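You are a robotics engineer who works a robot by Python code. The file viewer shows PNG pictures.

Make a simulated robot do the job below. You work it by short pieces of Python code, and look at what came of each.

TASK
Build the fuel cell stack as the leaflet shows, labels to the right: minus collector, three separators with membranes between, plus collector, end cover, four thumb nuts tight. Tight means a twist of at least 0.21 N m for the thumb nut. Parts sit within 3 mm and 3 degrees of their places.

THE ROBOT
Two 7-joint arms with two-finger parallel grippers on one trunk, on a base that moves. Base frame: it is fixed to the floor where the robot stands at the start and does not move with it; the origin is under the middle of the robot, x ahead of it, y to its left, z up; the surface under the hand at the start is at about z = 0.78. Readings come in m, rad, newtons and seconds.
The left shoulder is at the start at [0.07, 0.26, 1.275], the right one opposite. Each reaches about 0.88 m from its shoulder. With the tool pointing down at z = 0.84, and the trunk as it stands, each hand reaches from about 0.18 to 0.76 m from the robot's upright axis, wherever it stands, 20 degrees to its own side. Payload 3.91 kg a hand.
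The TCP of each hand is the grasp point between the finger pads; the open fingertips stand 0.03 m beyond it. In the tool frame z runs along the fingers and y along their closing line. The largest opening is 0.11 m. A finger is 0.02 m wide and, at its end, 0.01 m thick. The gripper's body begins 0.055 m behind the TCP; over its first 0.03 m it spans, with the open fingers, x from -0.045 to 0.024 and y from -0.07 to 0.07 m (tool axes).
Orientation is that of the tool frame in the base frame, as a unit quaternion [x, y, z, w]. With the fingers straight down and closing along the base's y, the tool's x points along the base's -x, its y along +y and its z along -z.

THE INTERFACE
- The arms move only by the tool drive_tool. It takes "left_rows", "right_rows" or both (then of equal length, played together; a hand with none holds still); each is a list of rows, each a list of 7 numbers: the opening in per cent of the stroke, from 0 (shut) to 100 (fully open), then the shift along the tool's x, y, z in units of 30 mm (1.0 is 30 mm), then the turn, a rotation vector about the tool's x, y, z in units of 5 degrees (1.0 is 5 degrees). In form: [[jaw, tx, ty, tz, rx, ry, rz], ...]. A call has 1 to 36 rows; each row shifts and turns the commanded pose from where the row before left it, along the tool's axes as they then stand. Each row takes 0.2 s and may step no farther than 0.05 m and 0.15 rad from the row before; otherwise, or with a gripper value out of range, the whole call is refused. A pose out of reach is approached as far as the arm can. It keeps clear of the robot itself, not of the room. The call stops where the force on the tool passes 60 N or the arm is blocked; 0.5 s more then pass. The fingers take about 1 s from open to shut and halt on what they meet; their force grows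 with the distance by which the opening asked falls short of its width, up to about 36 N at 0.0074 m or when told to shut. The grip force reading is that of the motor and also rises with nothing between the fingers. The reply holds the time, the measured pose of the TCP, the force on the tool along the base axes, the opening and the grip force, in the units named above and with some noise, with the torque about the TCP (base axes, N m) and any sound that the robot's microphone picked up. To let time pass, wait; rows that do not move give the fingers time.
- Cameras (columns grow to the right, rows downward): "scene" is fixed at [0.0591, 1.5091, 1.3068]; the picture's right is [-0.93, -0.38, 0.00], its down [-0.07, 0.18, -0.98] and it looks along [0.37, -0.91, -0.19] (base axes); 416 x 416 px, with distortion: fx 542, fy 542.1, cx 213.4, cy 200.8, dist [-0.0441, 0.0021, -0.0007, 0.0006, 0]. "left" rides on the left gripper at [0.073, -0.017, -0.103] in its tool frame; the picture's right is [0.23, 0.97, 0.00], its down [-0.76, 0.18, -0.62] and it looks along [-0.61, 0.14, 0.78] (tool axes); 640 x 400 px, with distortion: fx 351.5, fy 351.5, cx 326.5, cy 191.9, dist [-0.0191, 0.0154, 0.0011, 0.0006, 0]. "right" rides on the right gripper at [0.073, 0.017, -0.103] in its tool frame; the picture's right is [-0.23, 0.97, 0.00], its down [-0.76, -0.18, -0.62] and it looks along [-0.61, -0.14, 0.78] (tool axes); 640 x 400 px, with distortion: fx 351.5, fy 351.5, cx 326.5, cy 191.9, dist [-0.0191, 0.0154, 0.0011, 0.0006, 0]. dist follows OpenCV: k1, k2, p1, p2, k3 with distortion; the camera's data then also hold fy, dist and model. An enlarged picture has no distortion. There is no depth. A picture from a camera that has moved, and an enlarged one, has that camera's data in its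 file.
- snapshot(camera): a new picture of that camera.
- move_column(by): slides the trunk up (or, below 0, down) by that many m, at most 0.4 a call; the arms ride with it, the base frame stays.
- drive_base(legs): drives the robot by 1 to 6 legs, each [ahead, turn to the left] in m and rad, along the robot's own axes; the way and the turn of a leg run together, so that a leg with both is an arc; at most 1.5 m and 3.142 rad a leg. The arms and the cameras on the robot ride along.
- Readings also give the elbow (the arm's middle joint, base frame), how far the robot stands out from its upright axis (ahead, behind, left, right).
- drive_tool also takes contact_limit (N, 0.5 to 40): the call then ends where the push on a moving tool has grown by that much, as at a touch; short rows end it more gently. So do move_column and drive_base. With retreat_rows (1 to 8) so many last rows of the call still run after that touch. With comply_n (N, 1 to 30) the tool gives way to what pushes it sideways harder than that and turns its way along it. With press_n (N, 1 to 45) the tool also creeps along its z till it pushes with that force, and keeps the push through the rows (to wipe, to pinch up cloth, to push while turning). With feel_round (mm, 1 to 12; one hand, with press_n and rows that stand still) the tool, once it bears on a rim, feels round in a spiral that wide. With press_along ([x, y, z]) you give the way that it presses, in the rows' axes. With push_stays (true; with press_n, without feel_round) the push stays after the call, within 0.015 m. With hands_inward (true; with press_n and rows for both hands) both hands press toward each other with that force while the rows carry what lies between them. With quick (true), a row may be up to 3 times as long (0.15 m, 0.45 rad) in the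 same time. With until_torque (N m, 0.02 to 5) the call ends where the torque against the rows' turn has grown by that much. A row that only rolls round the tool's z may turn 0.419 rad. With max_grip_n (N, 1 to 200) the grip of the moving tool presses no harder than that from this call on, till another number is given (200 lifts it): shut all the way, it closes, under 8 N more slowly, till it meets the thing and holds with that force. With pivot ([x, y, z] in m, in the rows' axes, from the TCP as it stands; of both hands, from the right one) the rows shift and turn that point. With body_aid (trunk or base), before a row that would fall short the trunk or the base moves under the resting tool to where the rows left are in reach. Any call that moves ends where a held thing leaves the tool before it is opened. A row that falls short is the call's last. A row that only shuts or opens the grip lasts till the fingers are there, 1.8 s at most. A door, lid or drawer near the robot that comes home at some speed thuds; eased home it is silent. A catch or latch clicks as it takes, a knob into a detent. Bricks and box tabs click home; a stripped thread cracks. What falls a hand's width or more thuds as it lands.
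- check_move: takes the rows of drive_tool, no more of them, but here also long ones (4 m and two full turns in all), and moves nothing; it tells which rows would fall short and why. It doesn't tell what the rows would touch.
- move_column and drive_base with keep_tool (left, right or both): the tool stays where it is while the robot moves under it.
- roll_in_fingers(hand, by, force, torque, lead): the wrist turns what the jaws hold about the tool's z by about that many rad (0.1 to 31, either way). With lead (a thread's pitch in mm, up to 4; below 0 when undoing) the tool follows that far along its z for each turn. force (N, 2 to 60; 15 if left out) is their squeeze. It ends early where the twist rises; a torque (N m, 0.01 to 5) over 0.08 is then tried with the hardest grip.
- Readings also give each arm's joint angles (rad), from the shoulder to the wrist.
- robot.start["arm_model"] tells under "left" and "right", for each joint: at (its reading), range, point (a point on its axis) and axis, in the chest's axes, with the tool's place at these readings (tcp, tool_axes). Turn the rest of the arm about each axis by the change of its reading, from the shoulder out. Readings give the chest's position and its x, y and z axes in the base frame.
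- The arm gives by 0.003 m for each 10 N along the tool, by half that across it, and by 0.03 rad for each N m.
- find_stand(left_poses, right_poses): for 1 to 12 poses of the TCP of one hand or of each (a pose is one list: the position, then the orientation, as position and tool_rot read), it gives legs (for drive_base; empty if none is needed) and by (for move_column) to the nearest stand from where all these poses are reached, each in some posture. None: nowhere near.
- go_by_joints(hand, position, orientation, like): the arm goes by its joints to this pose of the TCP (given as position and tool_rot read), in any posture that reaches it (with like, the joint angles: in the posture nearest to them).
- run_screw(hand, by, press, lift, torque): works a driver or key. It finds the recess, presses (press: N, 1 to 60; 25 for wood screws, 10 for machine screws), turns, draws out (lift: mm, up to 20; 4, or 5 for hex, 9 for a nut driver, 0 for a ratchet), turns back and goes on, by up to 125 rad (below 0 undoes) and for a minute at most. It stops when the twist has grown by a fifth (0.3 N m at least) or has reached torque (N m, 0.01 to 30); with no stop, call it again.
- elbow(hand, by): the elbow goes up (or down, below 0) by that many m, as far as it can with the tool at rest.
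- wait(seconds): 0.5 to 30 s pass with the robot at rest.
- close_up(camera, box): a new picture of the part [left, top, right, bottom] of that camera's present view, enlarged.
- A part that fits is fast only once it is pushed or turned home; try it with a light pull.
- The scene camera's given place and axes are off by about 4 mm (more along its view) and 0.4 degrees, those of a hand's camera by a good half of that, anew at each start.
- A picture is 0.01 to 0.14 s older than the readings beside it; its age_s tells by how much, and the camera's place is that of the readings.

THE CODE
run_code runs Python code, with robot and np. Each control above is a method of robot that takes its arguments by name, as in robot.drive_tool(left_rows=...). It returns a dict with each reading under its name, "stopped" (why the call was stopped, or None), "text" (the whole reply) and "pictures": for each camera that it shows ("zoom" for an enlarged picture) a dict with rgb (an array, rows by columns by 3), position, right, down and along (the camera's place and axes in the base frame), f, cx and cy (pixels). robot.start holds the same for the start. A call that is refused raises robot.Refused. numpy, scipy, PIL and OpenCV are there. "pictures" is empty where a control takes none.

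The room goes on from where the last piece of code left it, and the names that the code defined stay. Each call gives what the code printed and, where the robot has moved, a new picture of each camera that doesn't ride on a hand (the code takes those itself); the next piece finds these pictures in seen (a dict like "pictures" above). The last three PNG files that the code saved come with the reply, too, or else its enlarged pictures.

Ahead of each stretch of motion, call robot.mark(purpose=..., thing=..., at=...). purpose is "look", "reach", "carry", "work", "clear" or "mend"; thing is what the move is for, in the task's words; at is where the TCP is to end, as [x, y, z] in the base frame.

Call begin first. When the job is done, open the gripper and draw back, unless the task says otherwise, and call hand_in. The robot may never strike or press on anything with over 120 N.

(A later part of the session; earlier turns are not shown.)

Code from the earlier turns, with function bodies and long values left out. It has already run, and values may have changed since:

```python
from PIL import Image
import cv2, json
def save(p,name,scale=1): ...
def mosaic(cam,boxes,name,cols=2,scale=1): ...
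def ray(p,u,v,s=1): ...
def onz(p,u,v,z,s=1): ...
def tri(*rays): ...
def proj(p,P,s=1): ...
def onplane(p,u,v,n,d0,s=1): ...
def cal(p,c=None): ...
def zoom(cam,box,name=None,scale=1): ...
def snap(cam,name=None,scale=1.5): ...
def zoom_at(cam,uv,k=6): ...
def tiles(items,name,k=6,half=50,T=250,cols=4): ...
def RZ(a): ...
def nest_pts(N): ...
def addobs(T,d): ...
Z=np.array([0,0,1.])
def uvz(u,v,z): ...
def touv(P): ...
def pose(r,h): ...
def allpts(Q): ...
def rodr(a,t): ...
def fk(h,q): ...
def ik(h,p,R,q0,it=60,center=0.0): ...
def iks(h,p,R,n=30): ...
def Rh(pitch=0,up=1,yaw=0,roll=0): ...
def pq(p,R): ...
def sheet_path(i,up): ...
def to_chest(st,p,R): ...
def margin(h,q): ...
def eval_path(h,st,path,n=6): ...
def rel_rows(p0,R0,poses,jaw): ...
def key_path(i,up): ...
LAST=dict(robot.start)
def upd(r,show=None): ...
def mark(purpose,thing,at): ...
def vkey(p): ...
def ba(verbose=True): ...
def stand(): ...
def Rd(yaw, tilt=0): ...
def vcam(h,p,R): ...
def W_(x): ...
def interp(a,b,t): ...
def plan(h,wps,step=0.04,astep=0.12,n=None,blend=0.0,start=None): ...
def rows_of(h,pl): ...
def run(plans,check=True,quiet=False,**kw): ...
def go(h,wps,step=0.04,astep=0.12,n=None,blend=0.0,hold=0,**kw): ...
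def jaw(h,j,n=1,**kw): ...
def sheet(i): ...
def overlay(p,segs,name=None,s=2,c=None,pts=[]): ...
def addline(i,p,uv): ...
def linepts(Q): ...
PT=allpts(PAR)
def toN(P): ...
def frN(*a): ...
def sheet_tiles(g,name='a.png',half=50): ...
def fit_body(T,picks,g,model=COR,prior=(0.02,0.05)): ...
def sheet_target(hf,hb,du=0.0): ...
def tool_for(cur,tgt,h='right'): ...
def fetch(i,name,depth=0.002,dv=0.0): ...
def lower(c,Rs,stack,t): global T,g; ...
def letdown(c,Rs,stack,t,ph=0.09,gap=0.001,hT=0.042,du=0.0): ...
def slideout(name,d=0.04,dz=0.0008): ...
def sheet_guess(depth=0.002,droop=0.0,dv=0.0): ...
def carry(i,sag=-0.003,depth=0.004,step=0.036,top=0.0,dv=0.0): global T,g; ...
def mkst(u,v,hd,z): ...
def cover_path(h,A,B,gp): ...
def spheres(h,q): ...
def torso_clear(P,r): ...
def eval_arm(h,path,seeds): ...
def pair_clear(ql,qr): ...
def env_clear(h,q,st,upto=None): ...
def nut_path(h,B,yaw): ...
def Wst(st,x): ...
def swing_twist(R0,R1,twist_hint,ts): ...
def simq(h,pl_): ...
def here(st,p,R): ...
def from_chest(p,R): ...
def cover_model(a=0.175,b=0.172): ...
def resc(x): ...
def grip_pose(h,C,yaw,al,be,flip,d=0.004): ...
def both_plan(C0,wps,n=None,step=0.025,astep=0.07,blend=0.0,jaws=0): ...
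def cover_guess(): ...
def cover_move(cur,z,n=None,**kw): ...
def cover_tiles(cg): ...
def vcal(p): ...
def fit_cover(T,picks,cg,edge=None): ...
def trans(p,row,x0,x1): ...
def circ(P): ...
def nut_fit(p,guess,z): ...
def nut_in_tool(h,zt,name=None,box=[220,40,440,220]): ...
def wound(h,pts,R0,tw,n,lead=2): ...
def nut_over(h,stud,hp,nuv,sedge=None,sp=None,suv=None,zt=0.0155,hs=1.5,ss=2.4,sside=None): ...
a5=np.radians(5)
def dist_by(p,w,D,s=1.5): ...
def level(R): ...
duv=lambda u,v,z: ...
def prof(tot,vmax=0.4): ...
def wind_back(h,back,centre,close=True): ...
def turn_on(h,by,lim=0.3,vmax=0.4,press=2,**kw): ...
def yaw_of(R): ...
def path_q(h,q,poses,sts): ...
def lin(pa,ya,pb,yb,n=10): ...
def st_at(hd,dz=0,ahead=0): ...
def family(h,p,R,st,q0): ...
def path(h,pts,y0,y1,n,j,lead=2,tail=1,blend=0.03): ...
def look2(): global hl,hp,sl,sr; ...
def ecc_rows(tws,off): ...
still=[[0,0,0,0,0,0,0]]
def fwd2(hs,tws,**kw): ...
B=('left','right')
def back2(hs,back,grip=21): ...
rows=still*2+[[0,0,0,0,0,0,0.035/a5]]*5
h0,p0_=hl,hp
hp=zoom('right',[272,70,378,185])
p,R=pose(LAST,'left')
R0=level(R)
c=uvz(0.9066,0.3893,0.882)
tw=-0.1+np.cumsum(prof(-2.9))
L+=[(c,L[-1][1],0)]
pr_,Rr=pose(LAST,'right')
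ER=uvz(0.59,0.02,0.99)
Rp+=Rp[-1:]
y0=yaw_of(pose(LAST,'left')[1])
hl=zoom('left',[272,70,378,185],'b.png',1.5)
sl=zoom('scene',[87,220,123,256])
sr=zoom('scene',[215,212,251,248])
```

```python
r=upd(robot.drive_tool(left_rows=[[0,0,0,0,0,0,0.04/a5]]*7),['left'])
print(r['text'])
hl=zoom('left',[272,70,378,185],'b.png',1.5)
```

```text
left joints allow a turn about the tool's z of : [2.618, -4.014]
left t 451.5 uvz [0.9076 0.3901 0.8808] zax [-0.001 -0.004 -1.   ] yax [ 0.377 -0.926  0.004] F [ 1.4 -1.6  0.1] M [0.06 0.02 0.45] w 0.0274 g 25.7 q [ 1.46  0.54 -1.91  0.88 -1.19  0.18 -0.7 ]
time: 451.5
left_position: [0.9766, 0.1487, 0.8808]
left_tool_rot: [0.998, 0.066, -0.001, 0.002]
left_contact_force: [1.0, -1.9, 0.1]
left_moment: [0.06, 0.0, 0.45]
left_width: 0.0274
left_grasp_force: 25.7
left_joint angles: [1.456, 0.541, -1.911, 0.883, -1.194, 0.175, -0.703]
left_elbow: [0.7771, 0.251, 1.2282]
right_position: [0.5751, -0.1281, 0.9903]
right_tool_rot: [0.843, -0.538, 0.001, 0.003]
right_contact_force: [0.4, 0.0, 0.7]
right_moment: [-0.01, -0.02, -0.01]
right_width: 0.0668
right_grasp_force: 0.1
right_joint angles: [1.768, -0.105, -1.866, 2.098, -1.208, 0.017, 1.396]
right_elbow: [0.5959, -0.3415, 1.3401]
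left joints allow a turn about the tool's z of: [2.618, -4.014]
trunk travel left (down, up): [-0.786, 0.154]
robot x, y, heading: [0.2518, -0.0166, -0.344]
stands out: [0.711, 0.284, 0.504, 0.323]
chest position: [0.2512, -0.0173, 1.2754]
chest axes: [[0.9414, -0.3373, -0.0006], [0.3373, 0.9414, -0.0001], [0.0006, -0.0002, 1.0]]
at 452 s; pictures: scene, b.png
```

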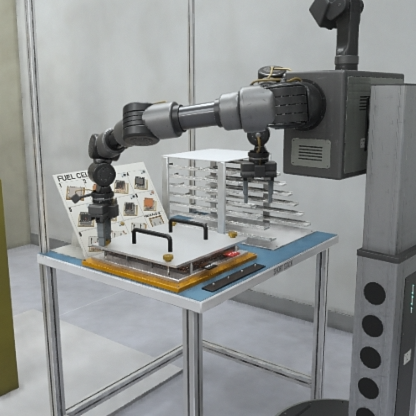

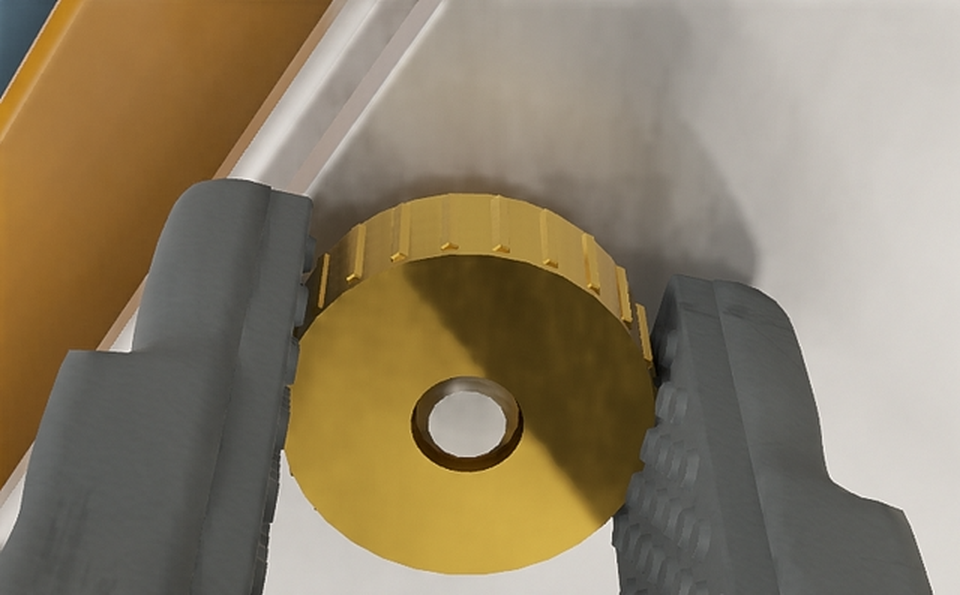

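```python
p,R=pose(LAST,'left');EL=uvz(0.76,0.43,1.02)
mark('clear','thumb nut',EL)
L=[(p,R,45)]+[(x[0],x[1],60) for x in plan('left',[(p+Z*0.06,R),(EL,R)],step=0.03,blend=0.025)]
r=run({'left':L},max_grip_n=200)
a=zoom('scene',[75,150,275,310],'a.png',2.4)
sc=snap('scene');ims=[]
for k in ['BL','BR','FL','FR']:
    u,v=proj(cal(sc),PT['stud'+k])[0];ims.append(zoom('scene',[u-20,v-13,u+20,v+27])['rgb'])
Image.fromarray(np.vstack([np.hstack(ims[:2]),np.hstack(ims[2:])])).save('b.png')
Image.fromarray(np.vstack([snap('left')['rgb'],snap('right')['rgb']])).save('c.png')
```

```text
left joints allow a turn about the tool's z of : [2.793, -3.316]
left t 454.6 uvz [0.7599 0.4301 1.0214] zax [-0.    -0.006 -1.   ] yax [ 0.368 -0.93   0.006] F [-0.1  0.2 -0.1] M [-0.01 -0.01  0.01] w 0.0666 g 0.2 q [ 1.93  0.99 -2.1   1.85 -1.3   0.13 -0.27]
at 455 s; pictures: scene, a.png, b.png, c.png
```

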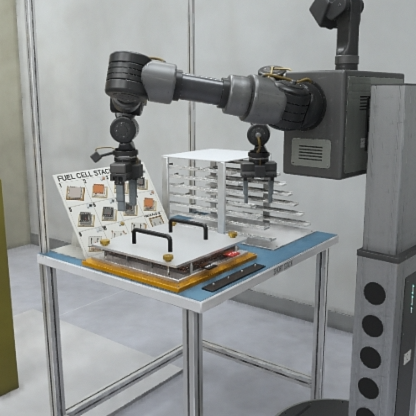

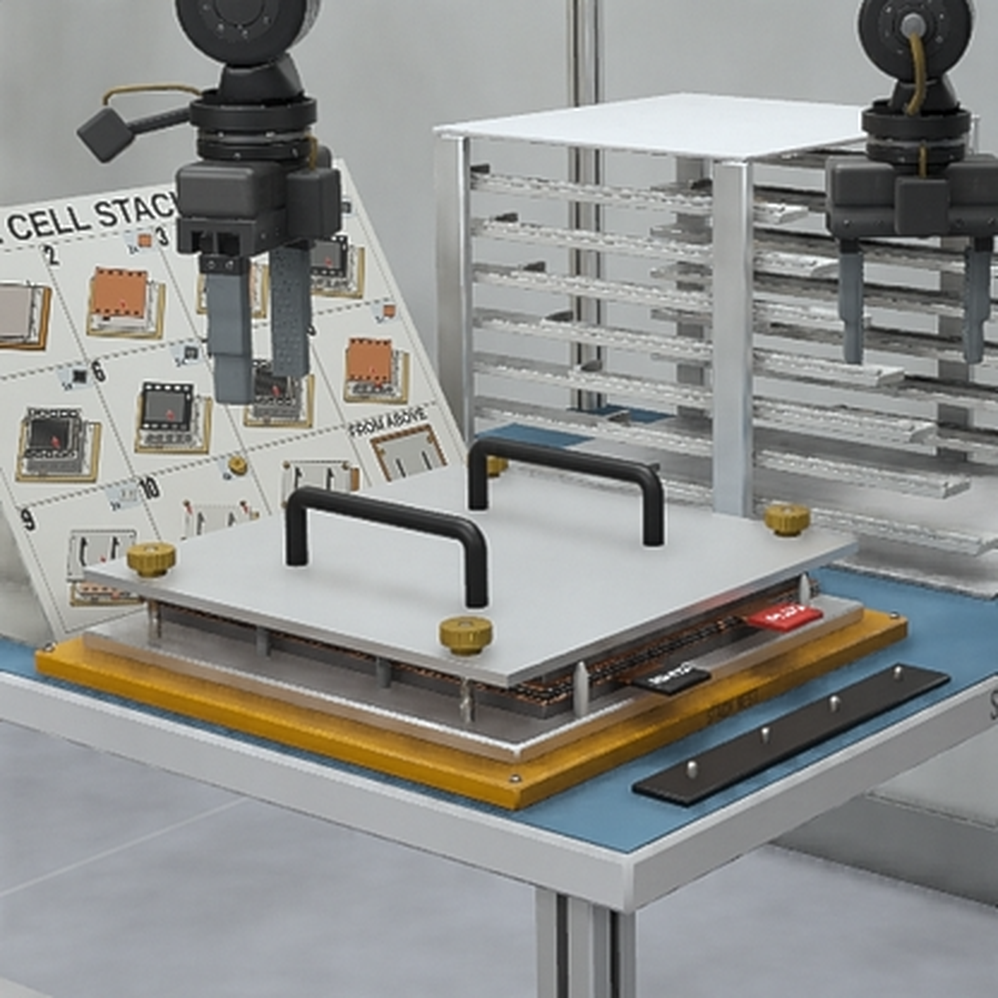

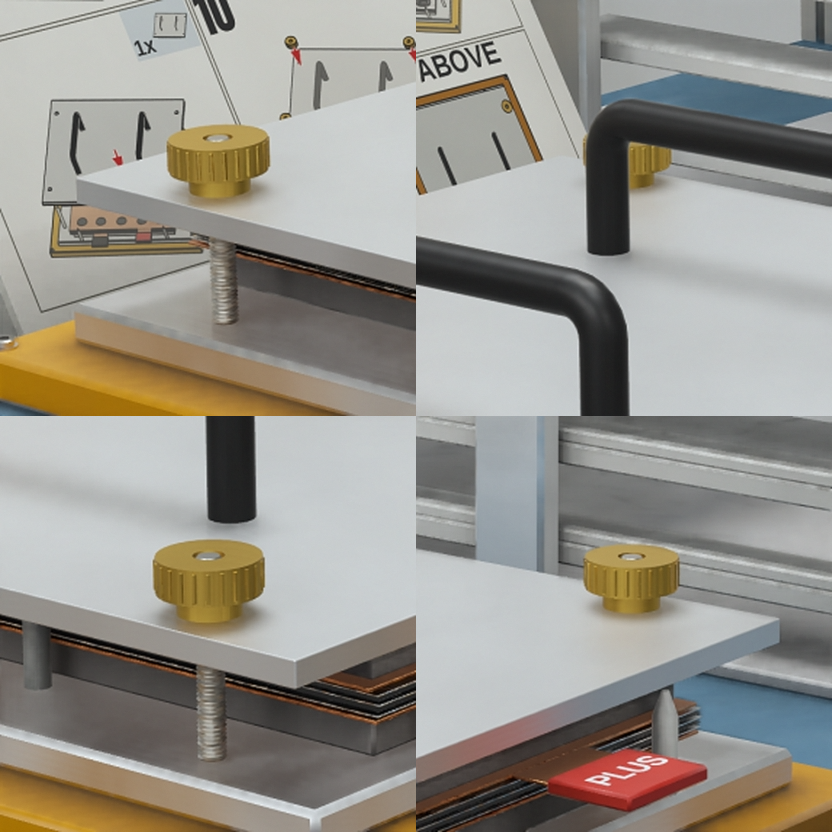

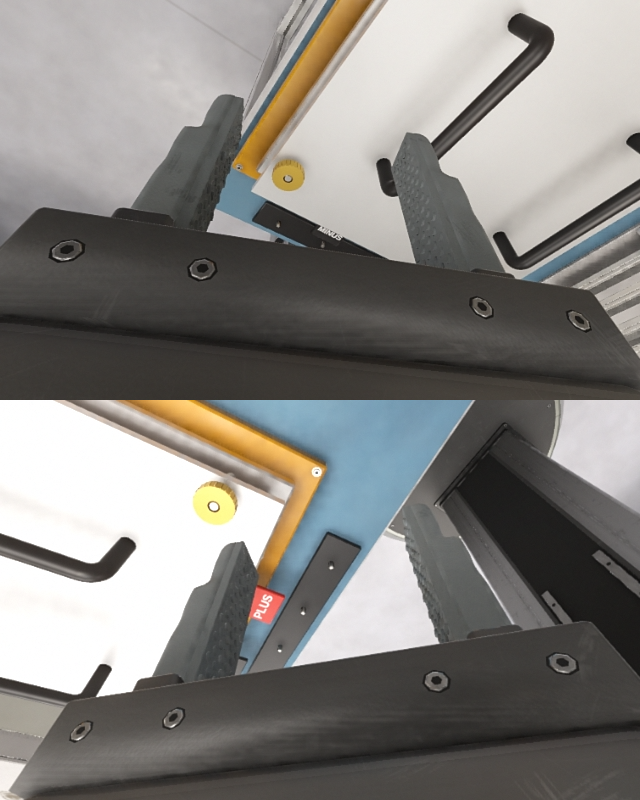

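```python
a=zoom('scene',[150,235,190,275],'a.png',2.4)
b=zoom('scene',[165,240,245,290],'b.png',2.4)
```

```text
at 455 s; pictures: a.png, b.png
```

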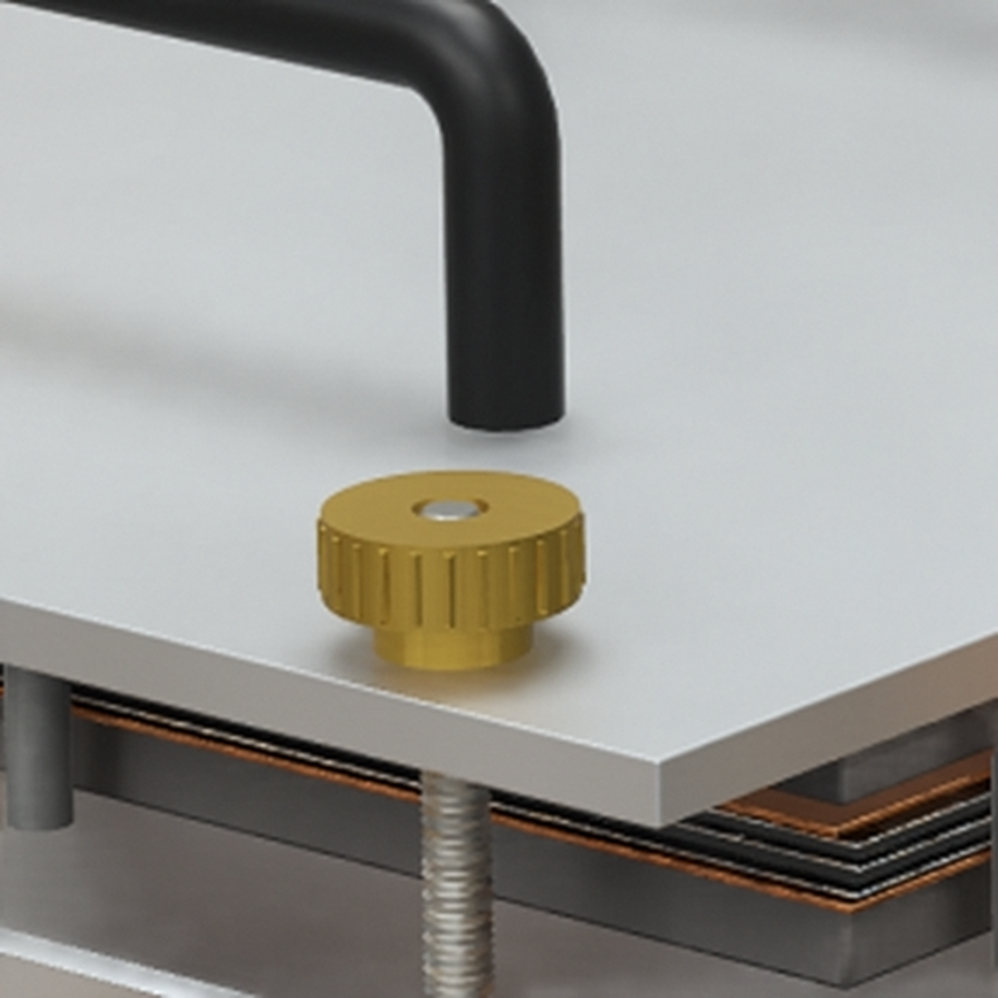

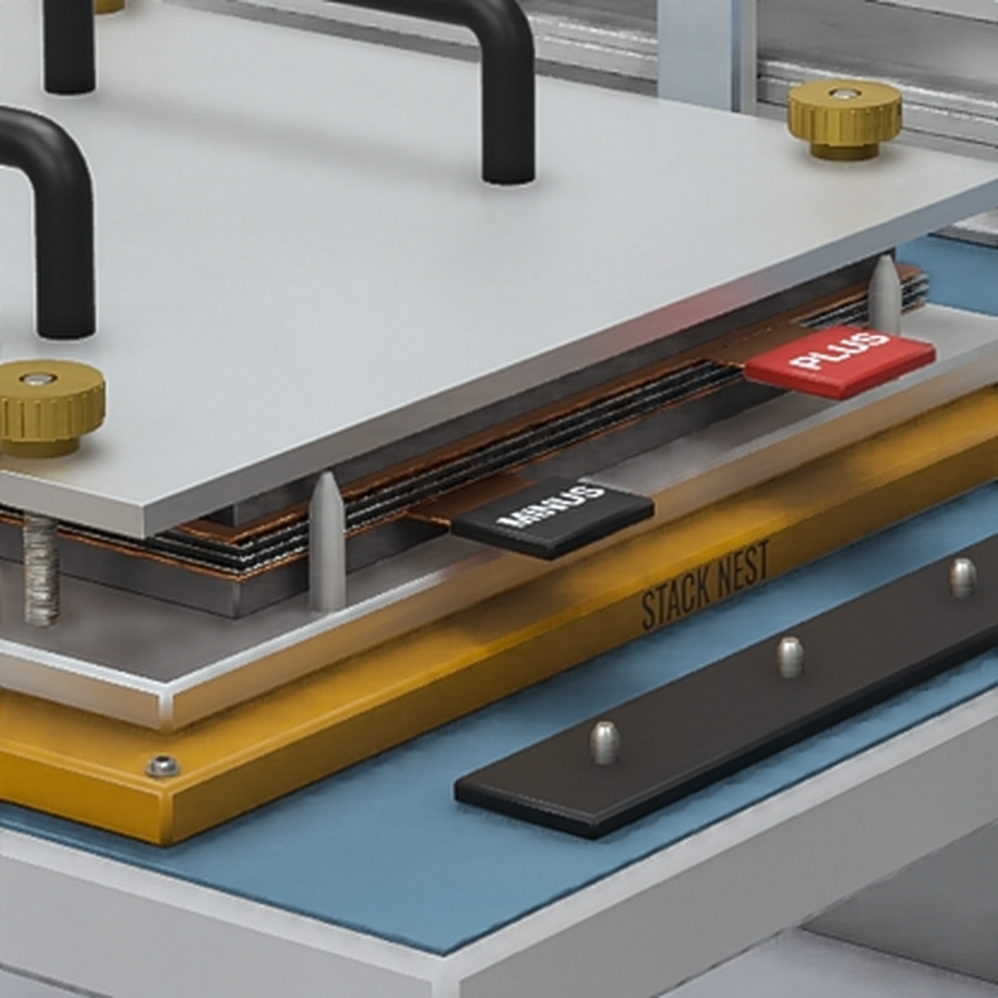

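Request:
hand_in()

```text
Handed in.
```

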